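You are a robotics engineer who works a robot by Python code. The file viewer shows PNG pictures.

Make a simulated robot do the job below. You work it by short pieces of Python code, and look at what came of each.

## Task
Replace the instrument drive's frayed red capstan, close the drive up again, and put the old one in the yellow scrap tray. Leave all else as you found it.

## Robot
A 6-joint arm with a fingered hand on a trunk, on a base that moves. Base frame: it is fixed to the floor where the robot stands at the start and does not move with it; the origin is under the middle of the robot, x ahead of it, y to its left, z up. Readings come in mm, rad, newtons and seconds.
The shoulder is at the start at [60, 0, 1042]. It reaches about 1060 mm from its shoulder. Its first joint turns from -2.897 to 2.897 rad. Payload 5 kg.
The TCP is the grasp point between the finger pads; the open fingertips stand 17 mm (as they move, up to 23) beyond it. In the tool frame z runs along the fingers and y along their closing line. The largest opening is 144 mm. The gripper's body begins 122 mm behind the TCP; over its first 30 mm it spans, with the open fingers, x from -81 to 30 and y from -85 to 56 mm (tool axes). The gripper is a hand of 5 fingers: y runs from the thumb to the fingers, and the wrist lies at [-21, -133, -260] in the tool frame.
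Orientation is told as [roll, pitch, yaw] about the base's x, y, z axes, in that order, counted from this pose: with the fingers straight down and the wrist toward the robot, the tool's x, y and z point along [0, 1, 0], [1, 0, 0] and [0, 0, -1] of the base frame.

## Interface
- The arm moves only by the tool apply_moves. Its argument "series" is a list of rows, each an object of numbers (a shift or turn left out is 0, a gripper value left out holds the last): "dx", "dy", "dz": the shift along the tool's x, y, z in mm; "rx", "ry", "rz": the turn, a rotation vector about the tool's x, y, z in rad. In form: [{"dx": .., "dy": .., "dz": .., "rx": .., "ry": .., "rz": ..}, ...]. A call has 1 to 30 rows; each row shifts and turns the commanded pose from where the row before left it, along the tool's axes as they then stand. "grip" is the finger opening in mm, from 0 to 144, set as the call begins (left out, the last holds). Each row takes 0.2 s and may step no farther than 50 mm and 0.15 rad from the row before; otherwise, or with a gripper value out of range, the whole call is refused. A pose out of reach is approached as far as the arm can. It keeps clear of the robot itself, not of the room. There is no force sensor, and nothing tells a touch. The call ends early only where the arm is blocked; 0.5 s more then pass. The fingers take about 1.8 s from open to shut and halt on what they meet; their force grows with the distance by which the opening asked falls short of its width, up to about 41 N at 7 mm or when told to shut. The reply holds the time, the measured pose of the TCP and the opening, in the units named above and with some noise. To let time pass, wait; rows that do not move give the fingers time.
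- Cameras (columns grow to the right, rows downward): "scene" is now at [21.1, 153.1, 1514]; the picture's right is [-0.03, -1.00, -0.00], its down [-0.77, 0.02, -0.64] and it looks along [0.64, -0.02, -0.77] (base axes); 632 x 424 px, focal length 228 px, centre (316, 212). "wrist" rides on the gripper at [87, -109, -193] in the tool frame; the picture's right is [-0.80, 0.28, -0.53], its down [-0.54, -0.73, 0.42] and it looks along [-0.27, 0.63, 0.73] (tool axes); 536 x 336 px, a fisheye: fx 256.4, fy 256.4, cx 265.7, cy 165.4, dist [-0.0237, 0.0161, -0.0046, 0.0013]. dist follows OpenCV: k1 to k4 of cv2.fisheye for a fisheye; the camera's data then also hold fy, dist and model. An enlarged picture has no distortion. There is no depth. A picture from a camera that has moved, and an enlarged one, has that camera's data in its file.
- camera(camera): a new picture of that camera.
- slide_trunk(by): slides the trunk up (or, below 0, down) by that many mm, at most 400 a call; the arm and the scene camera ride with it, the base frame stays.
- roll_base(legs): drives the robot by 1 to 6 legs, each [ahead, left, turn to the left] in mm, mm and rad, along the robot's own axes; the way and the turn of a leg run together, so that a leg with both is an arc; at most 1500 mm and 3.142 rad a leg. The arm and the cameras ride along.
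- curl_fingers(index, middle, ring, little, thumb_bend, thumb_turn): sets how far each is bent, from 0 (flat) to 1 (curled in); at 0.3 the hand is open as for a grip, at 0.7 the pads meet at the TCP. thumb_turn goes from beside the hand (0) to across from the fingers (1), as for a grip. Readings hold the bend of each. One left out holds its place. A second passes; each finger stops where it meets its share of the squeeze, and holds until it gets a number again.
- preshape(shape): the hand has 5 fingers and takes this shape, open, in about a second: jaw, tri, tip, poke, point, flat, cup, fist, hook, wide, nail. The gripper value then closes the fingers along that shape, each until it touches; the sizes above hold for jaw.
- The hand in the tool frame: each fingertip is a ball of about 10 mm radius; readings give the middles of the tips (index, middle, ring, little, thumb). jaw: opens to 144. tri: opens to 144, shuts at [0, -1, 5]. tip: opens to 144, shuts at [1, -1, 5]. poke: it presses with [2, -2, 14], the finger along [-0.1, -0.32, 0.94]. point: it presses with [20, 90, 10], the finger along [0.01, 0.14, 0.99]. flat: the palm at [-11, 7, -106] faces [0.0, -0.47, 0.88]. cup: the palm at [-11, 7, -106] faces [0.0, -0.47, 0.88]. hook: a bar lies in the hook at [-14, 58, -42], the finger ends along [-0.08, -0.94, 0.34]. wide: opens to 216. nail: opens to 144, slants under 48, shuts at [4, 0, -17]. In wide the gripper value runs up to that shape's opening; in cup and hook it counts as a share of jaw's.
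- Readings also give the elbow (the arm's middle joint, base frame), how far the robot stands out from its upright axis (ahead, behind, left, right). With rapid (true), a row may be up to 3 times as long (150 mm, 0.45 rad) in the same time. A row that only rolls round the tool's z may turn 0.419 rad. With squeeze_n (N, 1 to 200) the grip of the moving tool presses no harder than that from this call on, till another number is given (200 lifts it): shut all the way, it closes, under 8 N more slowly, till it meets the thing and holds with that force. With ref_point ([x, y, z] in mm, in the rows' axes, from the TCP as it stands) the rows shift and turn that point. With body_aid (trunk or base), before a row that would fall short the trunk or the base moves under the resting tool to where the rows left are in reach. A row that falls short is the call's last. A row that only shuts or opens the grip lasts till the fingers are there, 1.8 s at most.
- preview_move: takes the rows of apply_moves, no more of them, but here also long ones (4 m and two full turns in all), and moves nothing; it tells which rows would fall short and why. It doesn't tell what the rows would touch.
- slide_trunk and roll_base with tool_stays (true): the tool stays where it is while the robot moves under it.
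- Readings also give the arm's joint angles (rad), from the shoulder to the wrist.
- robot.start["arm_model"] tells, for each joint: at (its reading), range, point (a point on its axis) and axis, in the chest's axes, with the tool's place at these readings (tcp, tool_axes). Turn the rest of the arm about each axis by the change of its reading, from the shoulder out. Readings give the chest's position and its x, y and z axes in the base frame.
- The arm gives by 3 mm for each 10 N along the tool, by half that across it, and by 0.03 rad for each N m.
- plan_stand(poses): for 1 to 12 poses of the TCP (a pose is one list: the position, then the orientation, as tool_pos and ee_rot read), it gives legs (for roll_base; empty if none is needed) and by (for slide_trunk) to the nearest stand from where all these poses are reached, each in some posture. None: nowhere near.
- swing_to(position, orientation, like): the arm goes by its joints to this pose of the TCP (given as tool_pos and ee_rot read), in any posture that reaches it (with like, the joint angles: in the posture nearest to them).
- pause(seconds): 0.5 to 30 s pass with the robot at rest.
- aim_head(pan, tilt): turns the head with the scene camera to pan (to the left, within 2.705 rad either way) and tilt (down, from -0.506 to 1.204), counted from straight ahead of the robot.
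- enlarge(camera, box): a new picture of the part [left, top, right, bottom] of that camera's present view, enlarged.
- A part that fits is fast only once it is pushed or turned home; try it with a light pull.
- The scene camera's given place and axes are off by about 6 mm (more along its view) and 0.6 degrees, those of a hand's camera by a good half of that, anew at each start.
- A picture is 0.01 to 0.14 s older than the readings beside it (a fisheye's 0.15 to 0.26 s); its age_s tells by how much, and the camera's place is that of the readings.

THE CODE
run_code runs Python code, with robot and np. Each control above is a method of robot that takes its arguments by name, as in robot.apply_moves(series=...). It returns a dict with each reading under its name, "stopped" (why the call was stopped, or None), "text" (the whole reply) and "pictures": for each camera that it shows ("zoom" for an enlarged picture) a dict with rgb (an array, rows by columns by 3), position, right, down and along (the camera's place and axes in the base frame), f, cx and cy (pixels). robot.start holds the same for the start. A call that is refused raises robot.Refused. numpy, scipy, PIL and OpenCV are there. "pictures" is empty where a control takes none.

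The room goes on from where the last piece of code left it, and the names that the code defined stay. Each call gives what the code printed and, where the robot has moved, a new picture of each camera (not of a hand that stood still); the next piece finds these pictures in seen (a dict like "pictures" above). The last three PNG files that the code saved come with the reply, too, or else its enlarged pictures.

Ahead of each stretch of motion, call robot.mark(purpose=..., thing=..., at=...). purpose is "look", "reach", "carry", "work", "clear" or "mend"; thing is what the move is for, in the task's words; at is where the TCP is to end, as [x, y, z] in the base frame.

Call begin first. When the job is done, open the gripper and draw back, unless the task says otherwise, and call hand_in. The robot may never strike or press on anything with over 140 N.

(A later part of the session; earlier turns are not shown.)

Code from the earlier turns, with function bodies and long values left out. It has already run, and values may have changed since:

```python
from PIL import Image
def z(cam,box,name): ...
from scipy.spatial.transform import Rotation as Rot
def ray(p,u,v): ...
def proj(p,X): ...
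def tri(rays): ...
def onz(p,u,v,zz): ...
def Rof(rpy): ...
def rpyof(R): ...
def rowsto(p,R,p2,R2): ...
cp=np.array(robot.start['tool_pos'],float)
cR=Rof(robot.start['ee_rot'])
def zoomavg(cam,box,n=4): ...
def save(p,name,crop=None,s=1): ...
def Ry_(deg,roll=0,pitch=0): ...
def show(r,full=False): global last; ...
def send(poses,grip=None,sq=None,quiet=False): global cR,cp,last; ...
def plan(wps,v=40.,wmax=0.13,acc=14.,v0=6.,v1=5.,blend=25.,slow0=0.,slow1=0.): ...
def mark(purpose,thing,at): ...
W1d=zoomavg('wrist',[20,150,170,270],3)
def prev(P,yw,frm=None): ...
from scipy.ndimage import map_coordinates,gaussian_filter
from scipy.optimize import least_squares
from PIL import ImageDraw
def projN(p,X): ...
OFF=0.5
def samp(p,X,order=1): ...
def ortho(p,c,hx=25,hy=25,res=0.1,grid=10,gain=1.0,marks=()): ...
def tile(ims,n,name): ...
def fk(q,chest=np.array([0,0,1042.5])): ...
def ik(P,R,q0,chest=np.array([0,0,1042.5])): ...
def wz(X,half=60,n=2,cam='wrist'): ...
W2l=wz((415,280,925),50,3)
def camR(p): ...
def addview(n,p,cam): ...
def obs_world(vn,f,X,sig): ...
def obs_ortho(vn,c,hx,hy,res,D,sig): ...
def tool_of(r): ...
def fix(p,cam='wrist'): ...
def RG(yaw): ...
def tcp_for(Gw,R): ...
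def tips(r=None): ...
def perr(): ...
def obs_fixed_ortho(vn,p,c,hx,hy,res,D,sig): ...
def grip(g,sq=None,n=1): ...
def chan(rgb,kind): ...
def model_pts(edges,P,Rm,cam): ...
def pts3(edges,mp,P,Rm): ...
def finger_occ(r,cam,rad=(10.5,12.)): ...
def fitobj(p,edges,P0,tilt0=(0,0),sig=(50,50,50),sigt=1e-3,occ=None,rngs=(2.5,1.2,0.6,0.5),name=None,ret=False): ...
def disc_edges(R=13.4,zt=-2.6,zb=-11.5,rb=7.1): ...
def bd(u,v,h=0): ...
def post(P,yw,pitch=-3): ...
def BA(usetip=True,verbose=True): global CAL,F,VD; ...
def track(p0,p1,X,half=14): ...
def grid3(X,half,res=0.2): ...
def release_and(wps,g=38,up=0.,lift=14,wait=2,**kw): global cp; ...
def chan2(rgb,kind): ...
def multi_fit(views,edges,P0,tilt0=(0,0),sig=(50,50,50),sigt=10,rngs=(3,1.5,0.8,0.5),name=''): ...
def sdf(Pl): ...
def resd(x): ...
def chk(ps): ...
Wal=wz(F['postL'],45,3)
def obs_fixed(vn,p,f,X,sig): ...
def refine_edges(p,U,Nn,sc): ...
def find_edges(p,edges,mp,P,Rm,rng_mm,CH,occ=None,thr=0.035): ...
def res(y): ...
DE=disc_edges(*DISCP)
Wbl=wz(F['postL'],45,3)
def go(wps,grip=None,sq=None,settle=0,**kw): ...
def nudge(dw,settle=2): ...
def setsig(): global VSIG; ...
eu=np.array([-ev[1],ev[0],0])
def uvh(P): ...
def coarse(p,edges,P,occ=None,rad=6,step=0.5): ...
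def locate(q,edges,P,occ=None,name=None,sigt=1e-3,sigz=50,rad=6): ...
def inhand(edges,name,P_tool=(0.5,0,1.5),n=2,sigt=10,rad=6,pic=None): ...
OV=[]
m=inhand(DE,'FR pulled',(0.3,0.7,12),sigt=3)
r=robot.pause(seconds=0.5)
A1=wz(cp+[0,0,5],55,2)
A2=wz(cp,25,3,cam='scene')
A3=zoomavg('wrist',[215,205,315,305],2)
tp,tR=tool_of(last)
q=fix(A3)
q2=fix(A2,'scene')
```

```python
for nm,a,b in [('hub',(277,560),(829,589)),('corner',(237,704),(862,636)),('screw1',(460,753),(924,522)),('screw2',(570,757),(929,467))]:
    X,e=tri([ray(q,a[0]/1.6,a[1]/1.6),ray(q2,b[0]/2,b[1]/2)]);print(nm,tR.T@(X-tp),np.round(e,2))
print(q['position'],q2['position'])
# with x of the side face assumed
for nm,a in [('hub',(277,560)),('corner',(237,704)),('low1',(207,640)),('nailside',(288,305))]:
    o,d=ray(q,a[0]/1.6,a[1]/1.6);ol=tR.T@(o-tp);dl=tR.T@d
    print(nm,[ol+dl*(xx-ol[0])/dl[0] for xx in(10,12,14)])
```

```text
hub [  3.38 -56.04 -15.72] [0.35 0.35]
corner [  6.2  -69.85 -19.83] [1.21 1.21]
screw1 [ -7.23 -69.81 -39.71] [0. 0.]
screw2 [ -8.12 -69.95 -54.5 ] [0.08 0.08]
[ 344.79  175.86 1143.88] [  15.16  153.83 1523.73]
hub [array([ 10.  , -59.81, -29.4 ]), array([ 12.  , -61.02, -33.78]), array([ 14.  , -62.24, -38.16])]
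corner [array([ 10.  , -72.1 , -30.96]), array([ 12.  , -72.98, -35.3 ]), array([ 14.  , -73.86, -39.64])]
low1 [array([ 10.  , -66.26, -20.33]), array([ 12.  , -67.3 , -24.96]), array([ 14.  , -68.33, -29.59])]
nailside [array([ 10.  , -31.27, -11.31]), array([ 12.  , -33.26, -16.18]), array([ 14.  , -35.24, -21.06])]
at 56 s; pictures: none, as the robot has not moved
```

```python
OV=[];m=inhand(DE,'FR',tR.T@(F['FR']-tp),sigt=1e-3,pic=A1)
HN=np.array([2.4,-0.2,-16.3-(929.5-928.0)])   # boss top in the tool frame with the thumb's middle at z 928
d=cR@(m['h']-HN);print(d)
go([(cp+d,cR)],v=12,acc=4,v0=6,v1=3,slow1=4,settle=2);tips()
m=inhand(DE,'FR nail',HN,sigt=1e-3);save(m['pic'],'a.png',s=1.5);tile(OV,2,'b.png')
A2=wz(F['FR'],25,3,cam='scene');save(A2,'c.png',s=2)
```

```text
FR world [480.21 179.18 928.93  -0.     0.  ] tool [ 0.87  2.6  22.96] n 129 med 0.031
[  3.13   0.62 -40.76]
t=58.1 pos=[481.5 179.1 913. ] cmd=[482.75 178.09 913.17] err=[-1.25  1.01 -0.17] yaw=39.8 rerr=[-0.36  0.07 -0.24] open=38.5 stopped=None
index [503.32 200.85 928.84] thumb [456.3  161.21 930.14] mid [479.81 181.03 929.49] | tool [  2.7  30.6 -16. ] [  2.3 -30.9 -17. ]
FR nail world [479.32 179.28 930.05  -0.     0.  ] tool [  1.46  -1.65 -17.05] n 142 med 0.039
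at 58 s; pictures: scene, wrist, a.png, b.png, c.png
```

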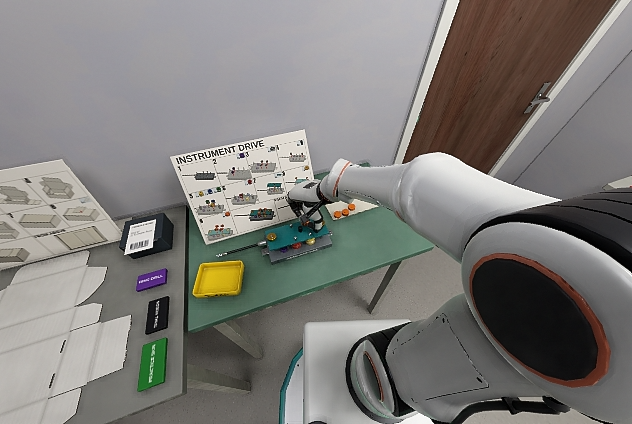

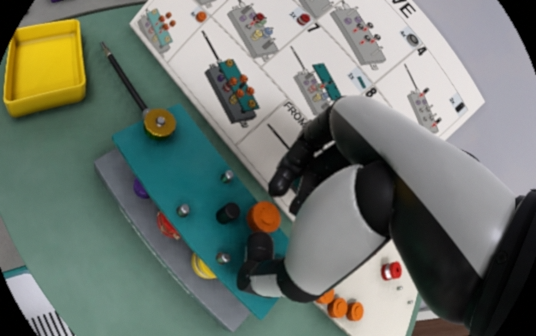

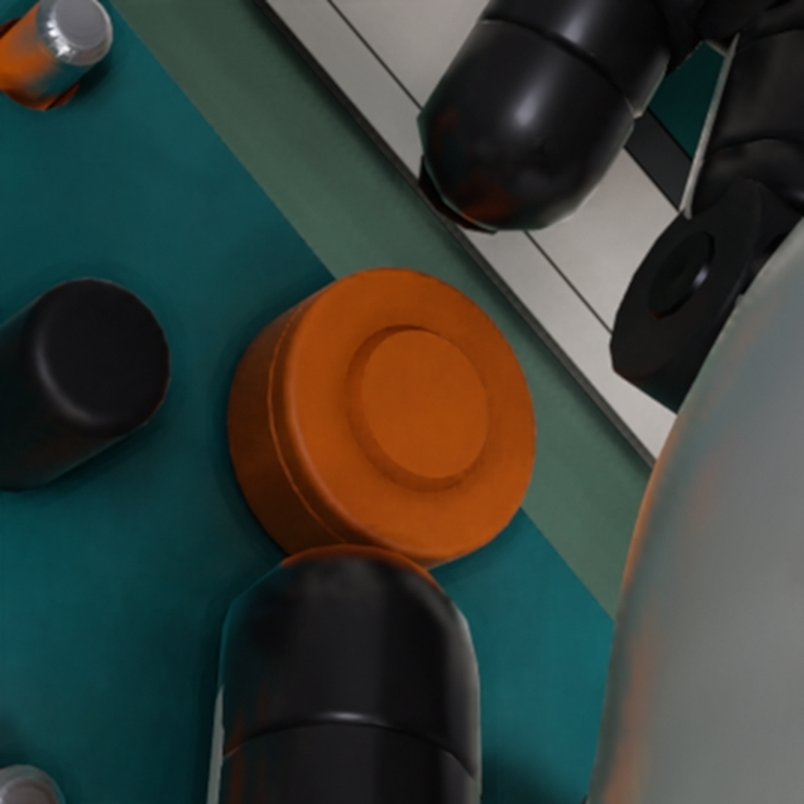

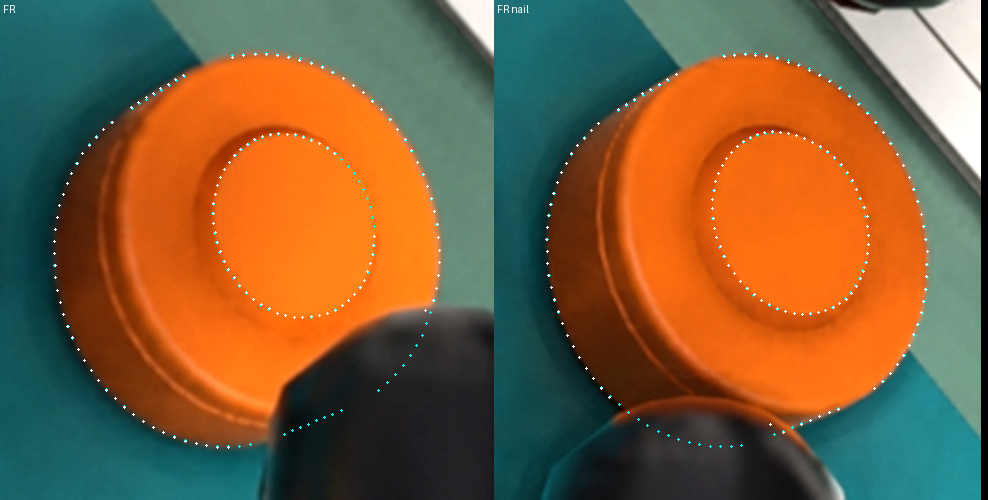

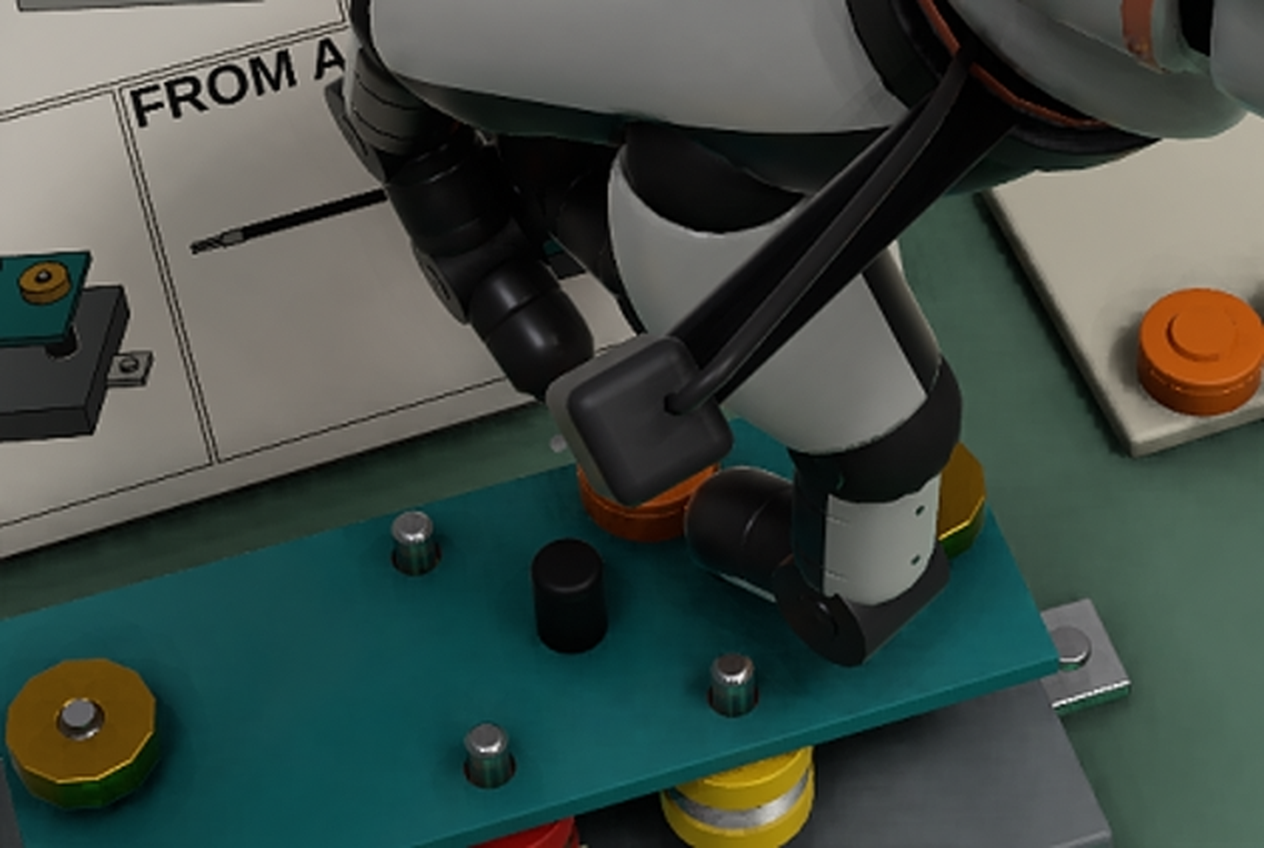

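```python
nudge(cR@np.array([-1.5,-1.0,0.8]),settle=2);tips()
OV=[];m=inhand(DE,'FR nail',HN,sigt=1e-3)
mark('work','pull the far right orange disc off its shaft',cp+[0,0,30])
grip(0,20)
m=inhand(DE,'FR gripped',HN);save(m['pic'],'a.png',s=1.5)
go([(cp+[0,0,7],cR)],v=2.5,v0=2.5,v1=2.5,settle=2);tips()
m=inhand(DE,'FR pulled',HN+[0,0,2])
save(m['pic'],'c.png',s=1.5);tile(OV,3,'b.png')
```

```text
t=58.8 pos=[482.6 175.1 912.6] cmd=[482.95 176.3  912.37] err=[-0.35 -1.2   0.23] yaw=39.8 rerr=[-0.36  0.07 -0.24] open=38.5 stopped=None
index [504.42 196.85 928.44] thumb [457.4  157.21 929.74] mid [480.91 177.03 929.09] | tool [  2.7  30.6 -16. ] [  2.3 -30.9 -17. ]
FR nail world [478.09 178.27 927.59  -0.     0.  ] tool [  5.26  -1.52 -15.  ] n 144 med 0.050
t=60.3 pos=[481.7 176.1 912.1] cmd=[482.95 176.3  912.37] err=[-1.25 -0.2  -0.27] yaw=40.0 rerr=[-0.4   0.04 -0.01] open=20.1 stopped=None
index [493.09 191.11 927.59] thumb [462.17 164.67 930.59] mid [477.63 177.89 929.09] | tool [  4.1  18.3 -15.6] [  3.7 -22.4 -18.4]
FR gripped world [478.31 178.92 930.99   0.18   0.12] tool [  4.24  -0.89 -18.91] n 114 med 0.037
t=61.5 pos=[481.4 176.2 915.7] cmd=[482.95 176.3  919.37] err=[-1.55 -0.1  -3.67] yaw=39.9 rerr=[-0.38  0.28 -0.12] open=17.5 stopped=None
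index [492.82 192.82 930.73] thumb [463.13 164.76 934.27] mid [477.98 178.79 932.5 ] | tool [  5.4  19.3 -15.2] [  2.9 -21.5 -18.4]
FR pulled world [478.41 178.12 929.89  -0.22   0.36] tool [  3.36  -1.18 -14.19] n 103 med 0.032
at 62 s; pictures: scene, wrist, a.png, c.png, b.png
```

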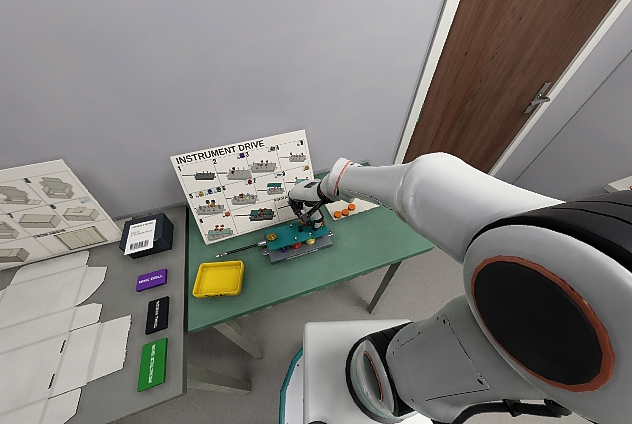

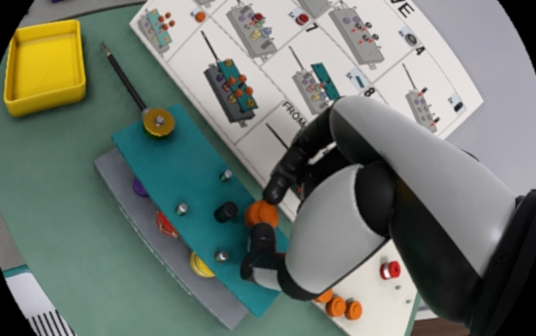

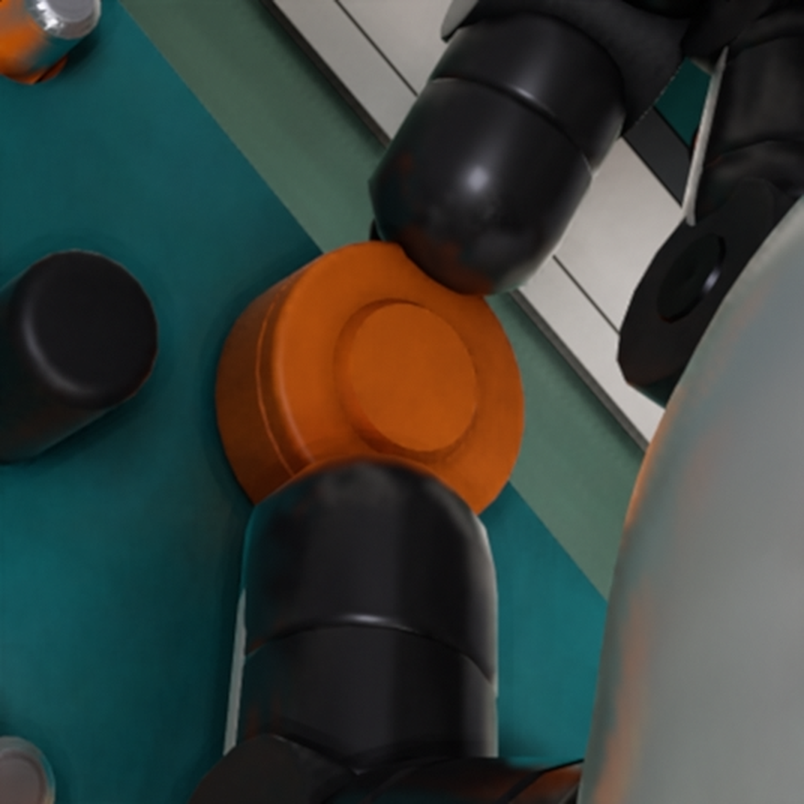

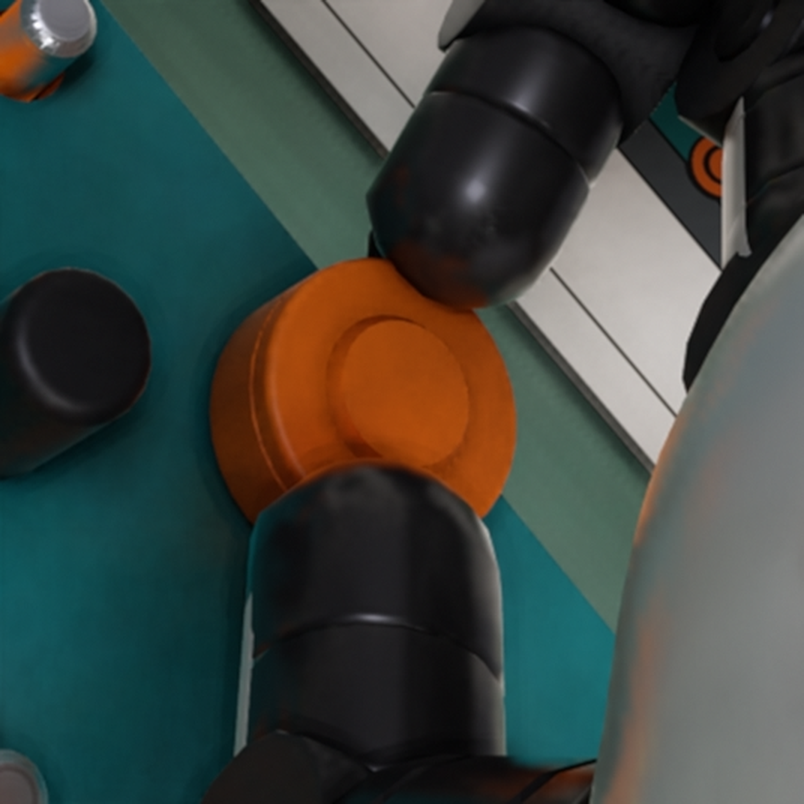

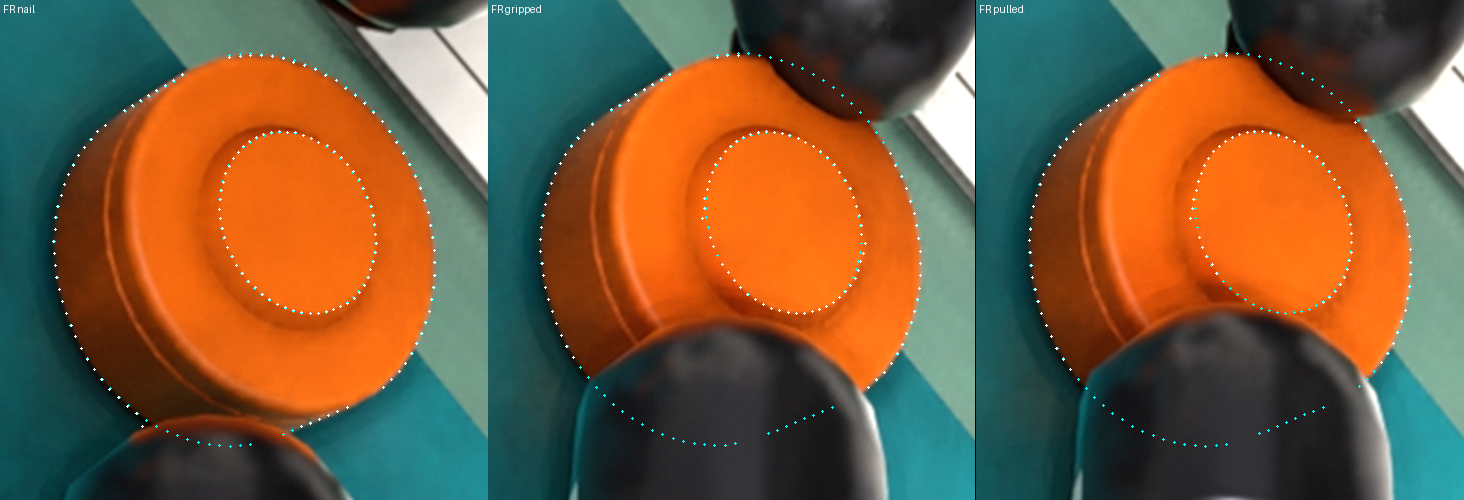

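```python
go([(cp+[0,0,4.5],cR)],v=1.5,v0=1.5,v1=1.5,settle=2);tips()
OV=[];m=inhand(DE,'FR pulled',m['h'])
save(m['pic'],'c.png',s=1.5);tile(OV,1,'b.png')
```

```text
t=62.6 pos=[482.3 174.7 921.4] cmd=[482.95 176.3  923.87] err=[-0.65 -1.6  -2.47] yaw=39.8 rerr=[-0.36  0.07 -0.24] open=17.2 stopped=None
index [493.7  191.29 936.48] thumb [462.66 163.26 938.6 ] mid [478.18 177.28 937.54] | tool [  5.4  19.3 -15.2] [  3.7 -22.5 -17.1]
FR pulled world [479.73 178.09 936.     0.76  -0.66] tool [  4.19   0.12 -14.61] n 111 med 0.041
at 63 s; pictures: scene, wrist, c.png, b.png
```

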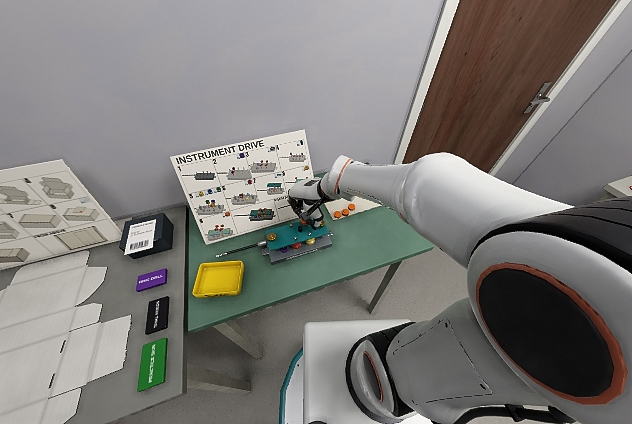

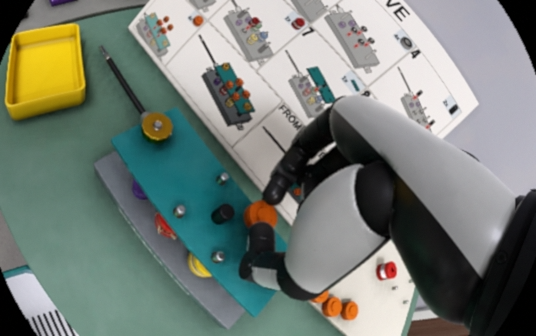

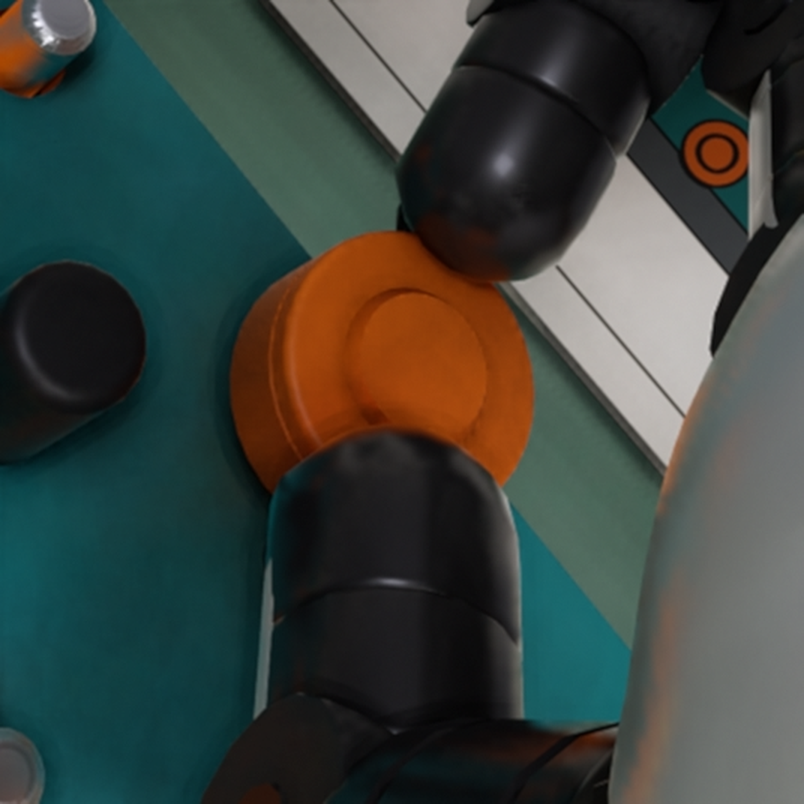

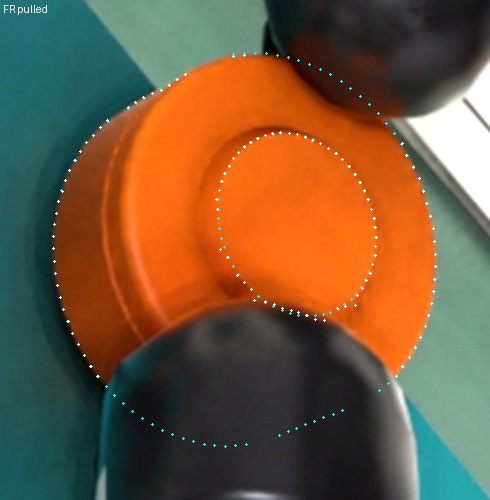

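```python
H=m['h'].copy();R=Ry_(38)
tgt=bd(13,126,14.0)-R@H
mark('carry','far right orange disc to the white board',tgt)
r=go([(cp+[0,0,30],cR),(np.array([570,-10,950.]),R),(tgt+[0,0,45],R),(tgt+[0,0,3],R)],v=32,acc=9,v0=3,slow0=4,v1=3,slow1=3,blend=22,settle=2);tips()
OV=[];m=inhand(DE,'FR set',H);print(uvh(m['x']));save(m['pic'],'a.png',s=1.5);tile(OV,1,'b.png')
```

```text
t=66.3 pos=[589.1 -43.3 858.2] cmd=[589.41 -42.33 859.15] err=[-0.31 -0.97 -0.95] yaw=38.0 rerr=[-0.15  0.1   0.04] open=17.3 stopped=None
index [601.   -27.11 873.34] thumb [568.91 -54.89 875.97] mid [584.95 -41.   874.65] | tool [  5.4  19.3 -15.2] [  3.3 -23.1 -17.7]
FR set world [585.28 -38.99 871.61   0.29   0.22] tool [  5.74  -0.39 -13.41] n 113 med 0.072
[ 11.45 125.47  14.84]
at 66 s; pictures: scene, wrist, a.png, b.png
```

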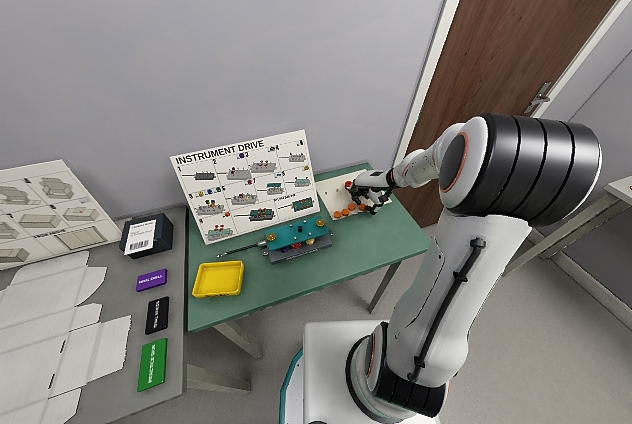

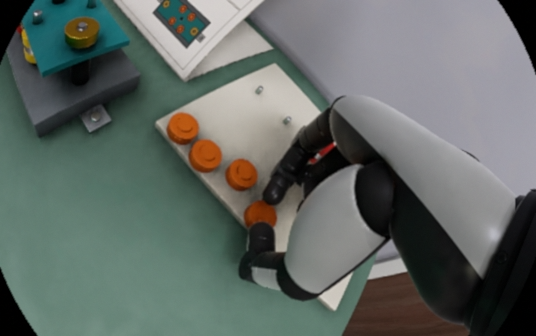

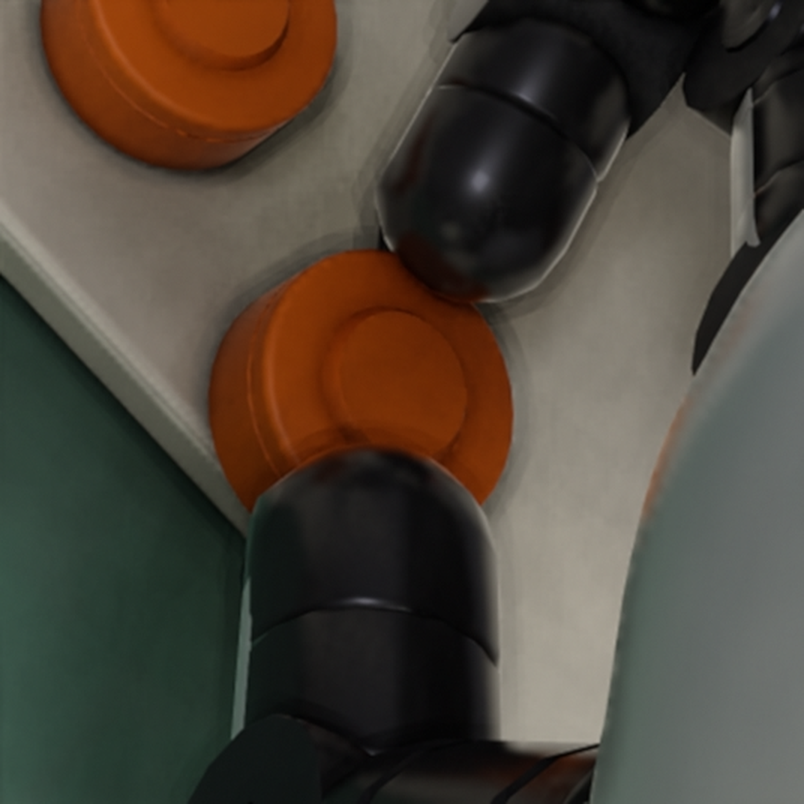

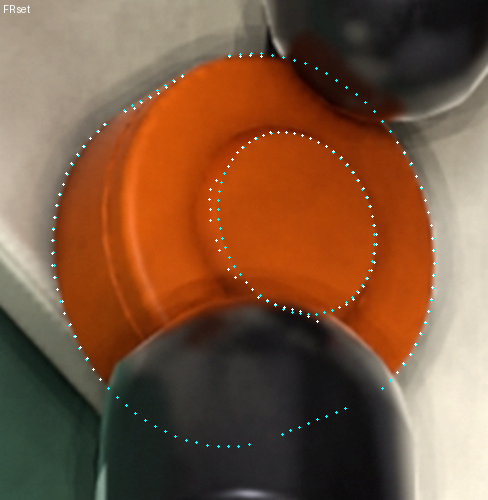

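```python
Wn=wz(F['postR']+[0,0,-10],28,3);save(Wn,'a.png',s=1.6)
Wp=zoomavg('wrist',[150,95,280,225],2);OV=[];PK={}
for k,P in dict(FL=bd(13.5,23,14),NL=bd(12.6,55,14),NR=bd(30.4,86,14)).items():
    x,info=locate(fix(Wp),DE,P,name=k,sigz=0.3);PK[k]=x[:3];print(k,x,uvh(x),info)
Sn=zoomavg('scene',[256,208,346,268],4);save(Sn,'c.png',s=2)
send([(cp+eu*1.5+[0,0,-0.3],cR),(cp+eu*1.8+[0,0,-1.5],cR)])
mark('clear','far right orange disc on the white board',cp+[0,0,40])
release_and([(cp+[0,0,40],cR)],up=0.3,v1=14)
tile(OV,3,'b.png')
```

```text
FL [551.7   60.54 870.48  -0.     0.  ] [13.52 20.45 13.71] {'n': 143, 'med': np.float64(0.04784310347468261)}
NL [561.73  29.42 870.49  -0.     0.  ] [12.43 53.13 13.72] {'n': 145, 'med': np.float64(0.04625240232192487)}
NR [587.87   2.76 870.67  -0.     0.  ] [28.   87.07 13.9 ] {'n': 146, 'med': np.float64(0.03571773172828266)}
t=66.9 pos=[590.6 -42.2 858.4] cmd=[591.11 -41.72 857.65] err=[-0.51 -0.48  0.75] yaw=38.0 rerr=[-0.11  0.14  0.04] open=17.7 stopped=None
t=69.4 pos=[591.4 -43.7 895.2] cmd=[591.11 -41.72 897.65] err=[ 0.29 -1.98 -2.45] yaw=38.0 rerr=[-0.08  0.01  0.04] open=38.0 stopped=None
at 69 s; pictures: scene, wrist, a.png, c.png, b.png
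```

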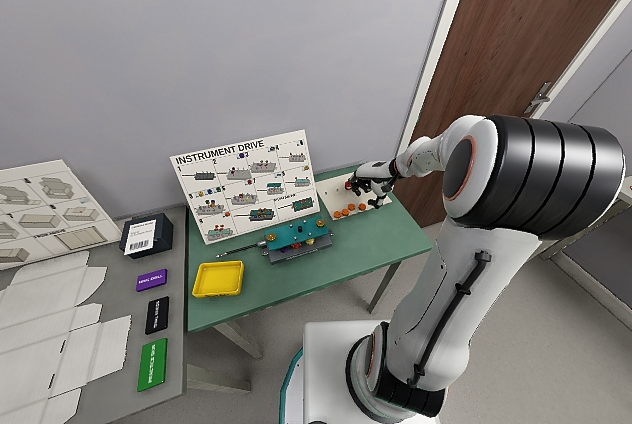

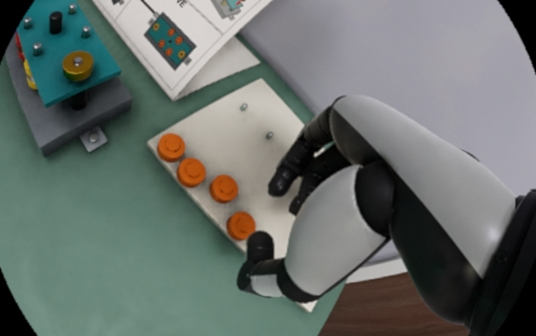

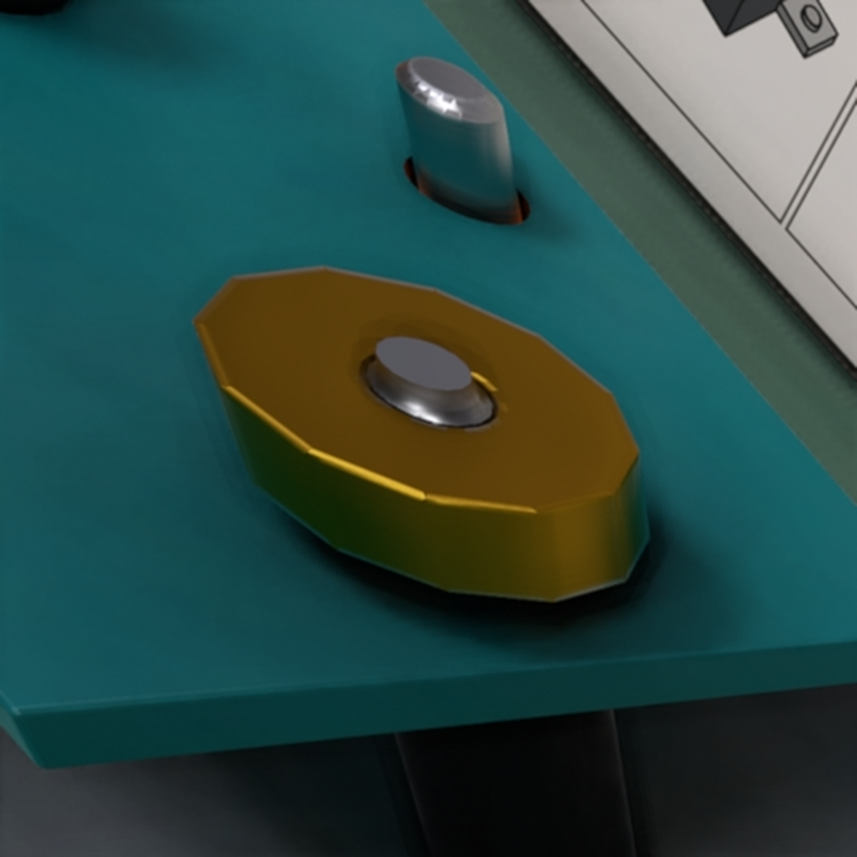

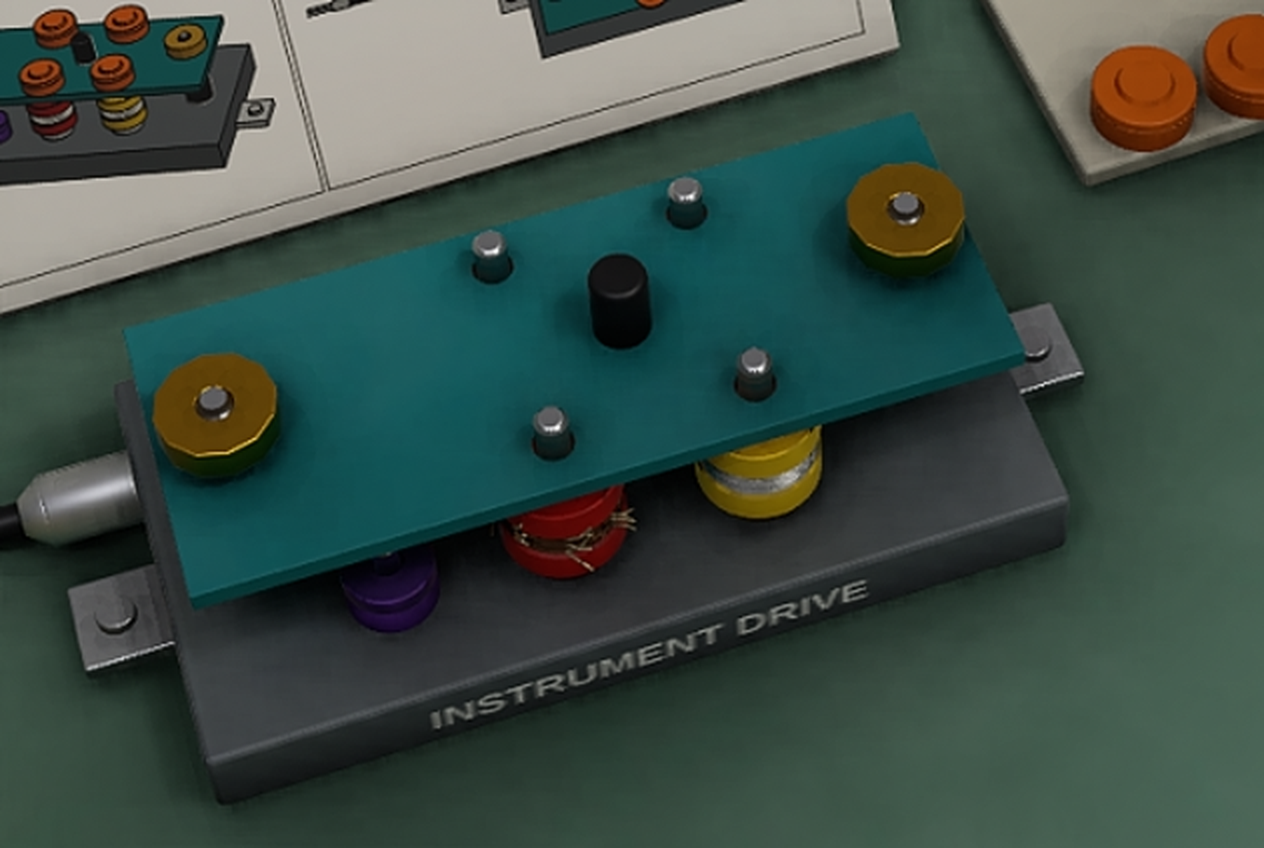

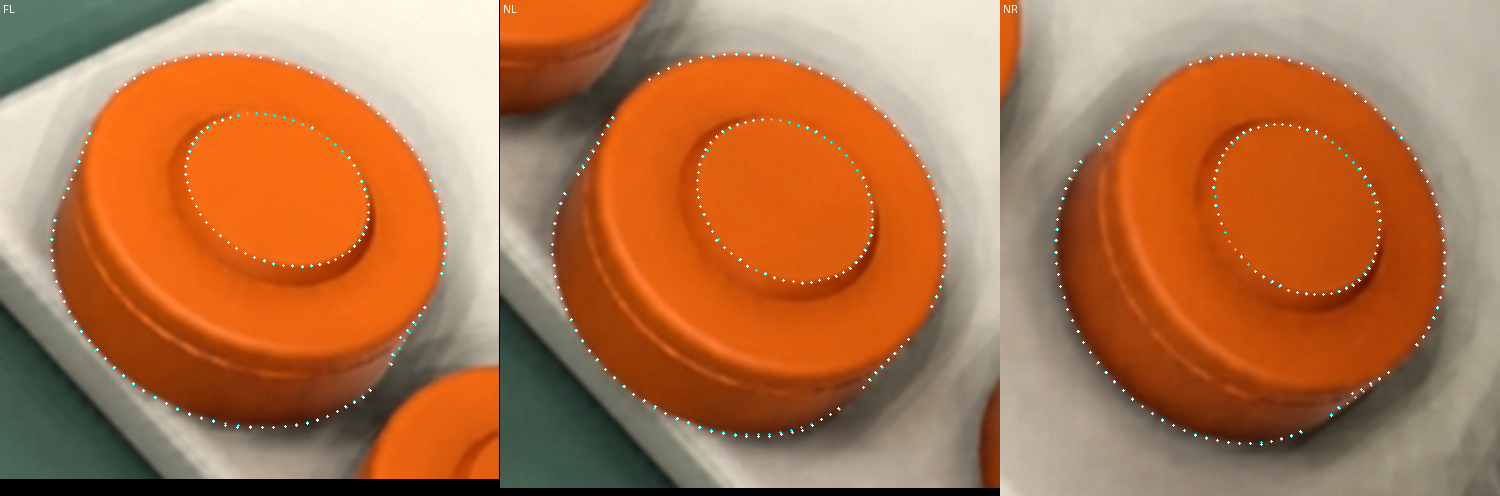

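```python
_chan=chan
def chan(rgb,kind):
    if kind in('yel','top'):
        a=gaussian_filter(rgb.astype(float),(0.8,0.8,0));r,g,b=a[...,0],a[...,1],a[...,2];s=r+g+b+20
        return (r+g-2*b)/s if kind=='yel' else (r-g)/s*1.5
    return _chan(rgb,kind)
def nut_pts(x,cam,NP,sel=None):
    """x: top centre, tilt (deg), turn (deg); NP: corner radius, height"""
    Rm=Rot.from_rotvec(np.radians([x[3],x[4],0])).as_matrix()
    if sel is None:
        v=Rm.T@(x[:3]-cam);sel=[];face=[]
        for k in range(12):
            a=np.radians(x[5]+30*k+15);n=np.array([np.cos(a),np.sin(a),0]);face.append((v+n*NP[0]*0.966)@n/np.linalg.norm(v))
        for k in range(12):
            for t in(0.2,0.4,0.6,0.8):
                if face[k]>-0.02: sel.append((k,t,0,'yel'))
                else:
                    sel.append((k,t,1,'yel'))
                    if face[k]<-0.25: sel.append((k,t,0,'top'))
    k=np.array([s[0] for s in sel]);t=np.array([s[1] for s in sel])[:,None];bt=np.array([s[2] for s in sel])
    a=np.radians(x[5]+30*k);c=lambda a:np.stack([np.cos(a),np.sin(a),0*a],-1)
    rr=np.array([NP[0]-(NP[2] if s[3]=='top' else 0) for s in sel])[:,None]
    A_,B_=rr*c(a),rr*c(a+np.pi/6);X=A_*(1-t)+B_*t;X[:,2]=-NP[1]*bt;T=(B_-A_);T/=np.linalg.norm(T,axis=1)[:,None]
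    return x[:3]+X@Rm.T,T@Rm.T,c(a+np.pi/12)@Rm.T,sel
def search(p,X,T,N,chs,CH,rng_mm,occ,thr=0.03):
    u=projN(p,X);t=projN(p,X+0.1*T)-u;t/=np.linalg.norm(t,axis=1)[:,None]
    n=np.stack([t[:,1],-t[:,0]],-1);n*=np.sign(np.sum(n*(projN(p,X+0.1*N)-u),1))[:,None]
    sc=p['f']/((X.mean(0)-p['position'])@p['along']);w=max(rng_mm*sc,2.5);s=np.arange(-w-1,w+1.01,0.5);idx=[];U=[];H_,Wd=p['rgb'].shape[:2]
    for i in range(len(X)):
        uv=u[i]+s[:,None]*n[i]-OFF
        if uv.min()<1 or uv[:,0].max()>Wd-2 or uv[:,1].max()>H_-2 or (occ is not None and occ(X[i])): continue
        pr=np.mean([map_coordinates(CH[chs[i]],[uv[:,1]+d*t[i,1],uv[:,0]+d*t[i,0]],order=1) for d in(-2,0,2)],0)
        g=-(pr[4:]-pr[:-4])/2;j=np.argmax(g)
        if g[j]<thr*min(1,5/sc) or j==0 or j==len(g)-1: continue
        idx.append(i);U.append(u[i]+(s[j+2]+0.25*(g[j-1]-g[j+1])/(g[j-1]-2*g[j]+g[j+1]-1e-12))*n[i])
    idx=np.array(idx,int);U=np.array(U).reshape(-1,2)
    if len(idx):
        U2,ok=refine_edges(p,U,n[idx],sc*0.7);k=ok&np.array([chs[i]!='top' for i in idx]);U[k]=U2[k]
    return idx,U,n[idx],sc
def overlay(p,uu,U,sc,name):
    lo=np.floor(uu.min(0)-4*sc).astype(int);hi=np.ceil(uu.max(0)+4*sc).astype(int);k=500/max(hi-lo)
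    im=Image.fromarray(np.clip(p['rgb']*1.6,0,255).astype(np.uint8)).crop((*lo,*hi));im=im.resize((int(im.width*k),int(im.height*k)),Image.BICUBIC);d=ImageDraw.Draw(im)
    for q in (uu-lo)*k: d.ellipse([q[0]-1.5,q[1]-1.5,q[0]+1.5,q[1]+1.5],fill=(255,0,255))
    for q in (U-lo)*k: d.ellipse([q[0]-1,q[1]-1,q[0]+1,q[1]+1],fill=(255,255,255))
    d.text((3,3),name,fill='white');OV.append(im)
NP=np.array([14.,9.,0.3])
def fitnut(p,P,occ=None,name=None,sigt=1e-3,sigz=50,rad=6,usetop=True,ret=False):
    CH={c:chan(p['rgb'],c) for c in('yel','top')}
    P=coarse(p,[('far',13.7,0,'yel'),('near',13.7,-NP[1],'yel')],np.array(P,float),occ,rad);best=None
    for ph in(0,10,20):
        x0=np.r_[P,0,0,ph];x=x0.copy()
        for it,rg in enumerate((1.5,1.0,0.8,0.6)):
            X,T,N,sel=nut_pts(x,p['position'],NP);sel=[s for s in sel if usetop or s[3]!='top'];X,T,N,sel=nut_pts(x,None,NP,sel)
            idx,U,n,sc=search(p,X,T,N,[s[3] for s in sel],CH,rg,occ);s2=[sel[i] for i in idx]
            if len(idx)<6: break
            st=sigt if it>0 else 1e-3
            res=lambda x:np.r_[np.sum((projN(p,nut_pts(x,None,NP,s2)[0])-U)*n,1)/sc/0.12,(x[2]-x0[2])/sigz,x[3:5]/st]
            n_=len(idx)
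            def loss(z):
                rho=np.stack([np.log1p(z),1/(1+z),-1/(1+z)**2]);rho[0,n_:]=z[n_:];rho[1,n_:]=1;rho[2,n_:]=0;return rho
            s=least_squares(res,x,loss=loss,f_scale=max(1,rg*1.5));x=s.x
        else:
            score=np.sum(np.exp(-s.fun[:n_]**2/2))
            if best is None or score>best[0]: best=(score,x,dict(n=n_,med=np.median(np.abs(s.fun[:n_]))*0.12),(s2,U,n,sc))
    _,x,info,dat=best
    if name: overlay(p,projN(p,nut_pts(x,p['position'],NP)[0]),dat[1],dat[3],name)
    return (x,info,dat) if ret else (x,info)
NV=[(W2l,'wrist','postL'),(Wal,'wrist','postL'),(Wbl,'wrist','postL'),(Wn,'wrist','postR'),(W1d,'wrist','postR'),(Sn,'scene','postR')]
for it in range(3):
    OV=[];DAT=[]
    for p,cam,f in NV:
        q=fix(p,cam);x,info,dat=fitnut(q,np.r_[F[f][:2],928.7],name=f,sigz=0.05,ret=True);DAT.append((q,x,dat))
        if it==2: print(f,x,info)
    def res(y):
        return np.concatenate([np.sum((projN(q,nut_pts(np.r_[y[3+3*k:5+3*k],x[2:5],y[5+3*k]],None,y[:3],s2)[0])-U)*n,1)/sc/0.1 for k,(q,x,(s2,U,n,sc)) in enumerate(DAT)])
    s=least_squares(res,np.r_[NP,np.ravel([d[1][[0,1,5]] for d in DAT])],loss='cauchy');NP=s.x[:3];print(NP,np.median(np.abs(s.fun))*0.1)
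tile(OV,3,'a.png')
```

```text
[14.    8.12 -0.23] 0.04242497767169001
[14.    8.08 -0.37] 0.05016258889501482
postL [417.97 281.73 928.7   -0.    -0.   -12.45] {'n': 40, 'med': np.float64(0.013996287212994594)}
postL [415.61 284.88 928.7   -0.    -0.    17.78] {'n': 64, 'med': np.float64(0.036794001534552964)}
postL [417.8  281.92 928.69  -0.     0.   -12.7 ] {'n': 68, 'med': np.float64(0.042030472432325126)}
postR [467.49 126.14 928.68  -0.     0.   -11.98] {'n': 58, 'med': np.float64(0.1174322633233352)}
postR [468.6  127.33 928.7   -0.    -0.    17.57] {'n': 52, 'med': np.float64(0.13326409928988328)}
postR [467.29 126.22 928.71  -0.    -0.    16.42] {'n': 63, 'med': np.float64(0.06383533726939199)}
[14.    8.08 -0.37] 0.04859940047561661
at 69 s; pictures: a.png
```

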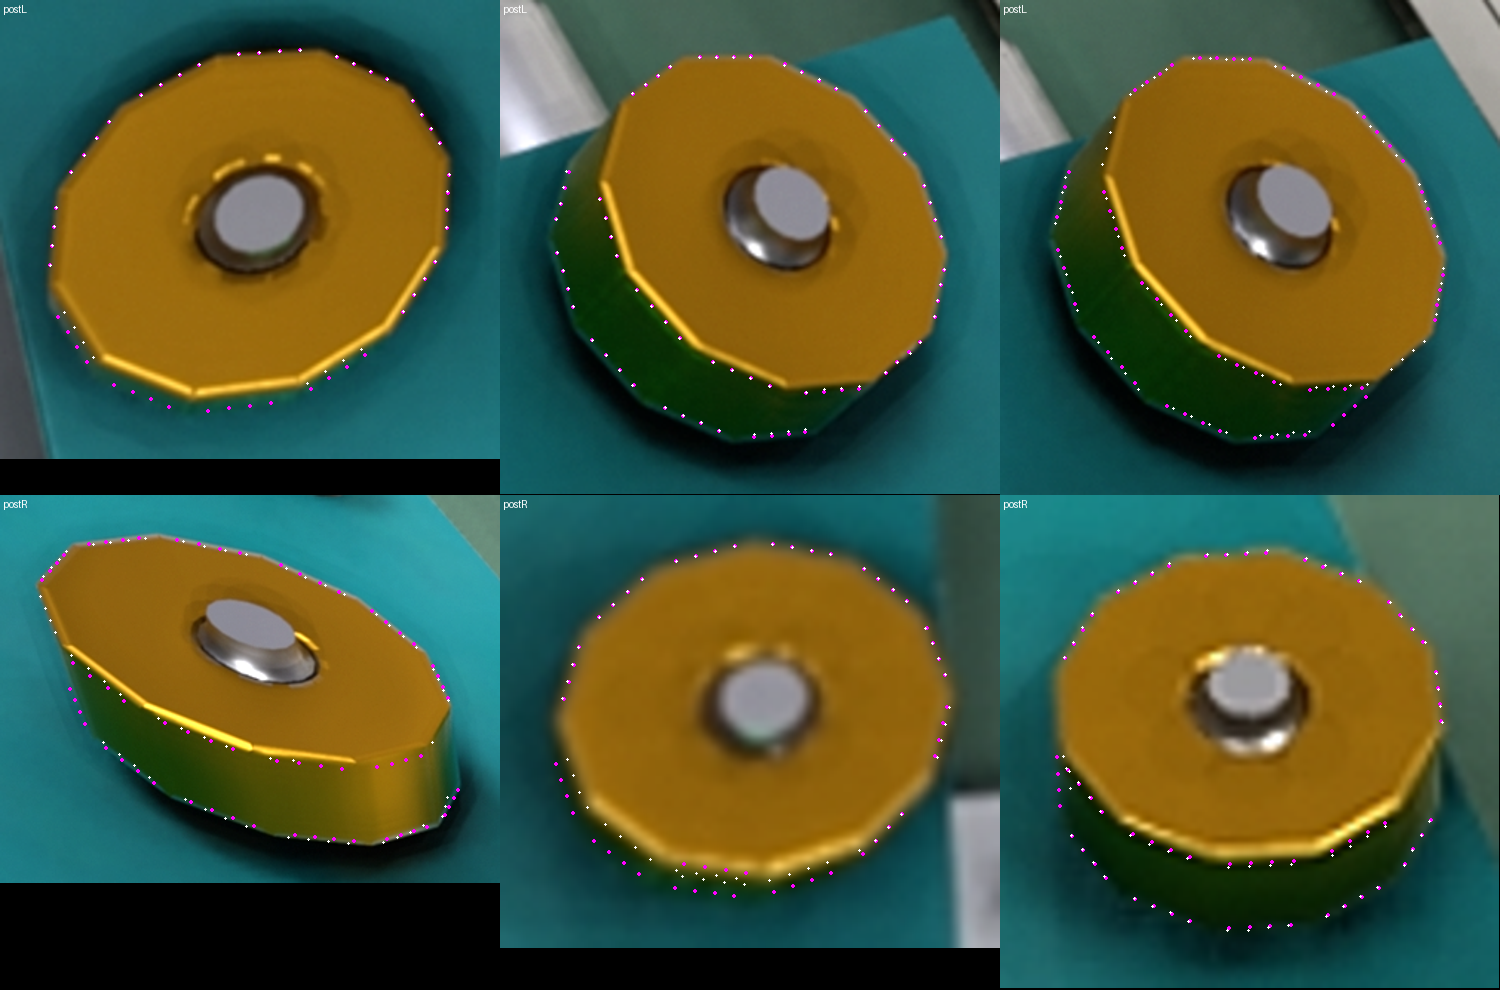

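```python
def nuthand(name,P_tool,n=2,sigt=10,rad=6,pic=None,usetop=True):
    tp,tR=tool_of(last);P=tp+tR@np.array(P_tool,float)
    p=pic or wz(P+[0,0,-4],42,n);q=fix(p)
    x,info=fitnut(q,P,finger_occ(last,q['position']),name,sigt,rad=rad,usetop=usetop)
    h=tR.T@(x[:3]-tp);print(name,'world',x,'tool',h,'n',info['n'],'med %.3f'%info['med']);return dict(x=x,h=h,pic=p,info=info)
def finger_occ(r,cam,rad=(10.5,12.)):
    tp,tR=tool_of(r);f=np.array(r['fingertips']);A=np.array
    if r.get('shape')=='nail': segs=[(f[0],f[0]+A([0,22,-18.]),10.5),(f[4]+A([-1,0,0]),f[4]+A([-1,-28,-8.]),12.5)]
    else: segs=[(f[0],f[0]+A([0,14,-26.]),rad[0]),(f[4],f[4]+A([0,-14,-14.]),rad[1]),(f[4]+A([0,-14,-14.]),f[4]+A([0,-22,-50.]),14.)]
    C=np.array([tp+tR@(a+(b-a)*s) for a,b,rr in segs for s in np.linspace(0,1,6)]);RR=np.array([rr for a,b,rr in segs for s in range(6)])
    def occ(X):
        d=X-cam;L=np.linalg.norm(d);d=d/L;t=np.clip((C-cam)@d,0,L)
        return bool(np.any(np.linalg.norm(cam+t[:,None]*d-C,axis=1)<RR))
    return occ
NUT={k:np.r_[F['post'+k][:2],928.7] for k in 'LR'}
HNUT=np.array([3.8,-0.8,-13.2]);R=Ry_(32.6);tgt=NUT['R']-R@HNUT
mark('reach','right brass nut',tgt)
wps=[(np.array([572,-15,950.]),R),(tgt+[0,0,36],R),(tgt+[0,0,5],R)];chk(plan(wps,v=34,v0=14))
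r=go(wps,v=34,v0=14,v1=4,slow1=4,blend=18,settle=2);tips()
OV=[];m=nuthand('nutR open',HNUT+[0,0,5],sigt=1e-3);save(m['pic'],'a.png',s=1.5);tile(OV,1,'b.png')
```

```text
rows 10 q4max 2.44 q6min 0.49 maxstep [0.07 0.08 0.   0.07 0.07 0.06 0.12] end [-0.11 -0.22  0.    2.44  0.58  0.49 -1.16]
t=72.1 pos=[471.  124.4 921.3] cmd=[470.43 123.59 920.5 ] err=[0.57 0.81 0.8 ] yaw=32.4 rerr=[-0.1  -0.06 -0.23] open=38.0 stopped=None
index [494.05 142.01 937.29] thumb [443.73 110.82 938.19] mid [468.89 126.42 937.74] | tool [  2.5  28.9 -16. ] [  3.1 -30.3 -16.9]
nutR open world [468.68 127.34 927.75  -0.     0.    17.34] tool [ 3.71 -0.38 -6.46] n 56 med 0.022
at 72 s; pictures: scene, wrist, a.png, b.png
```

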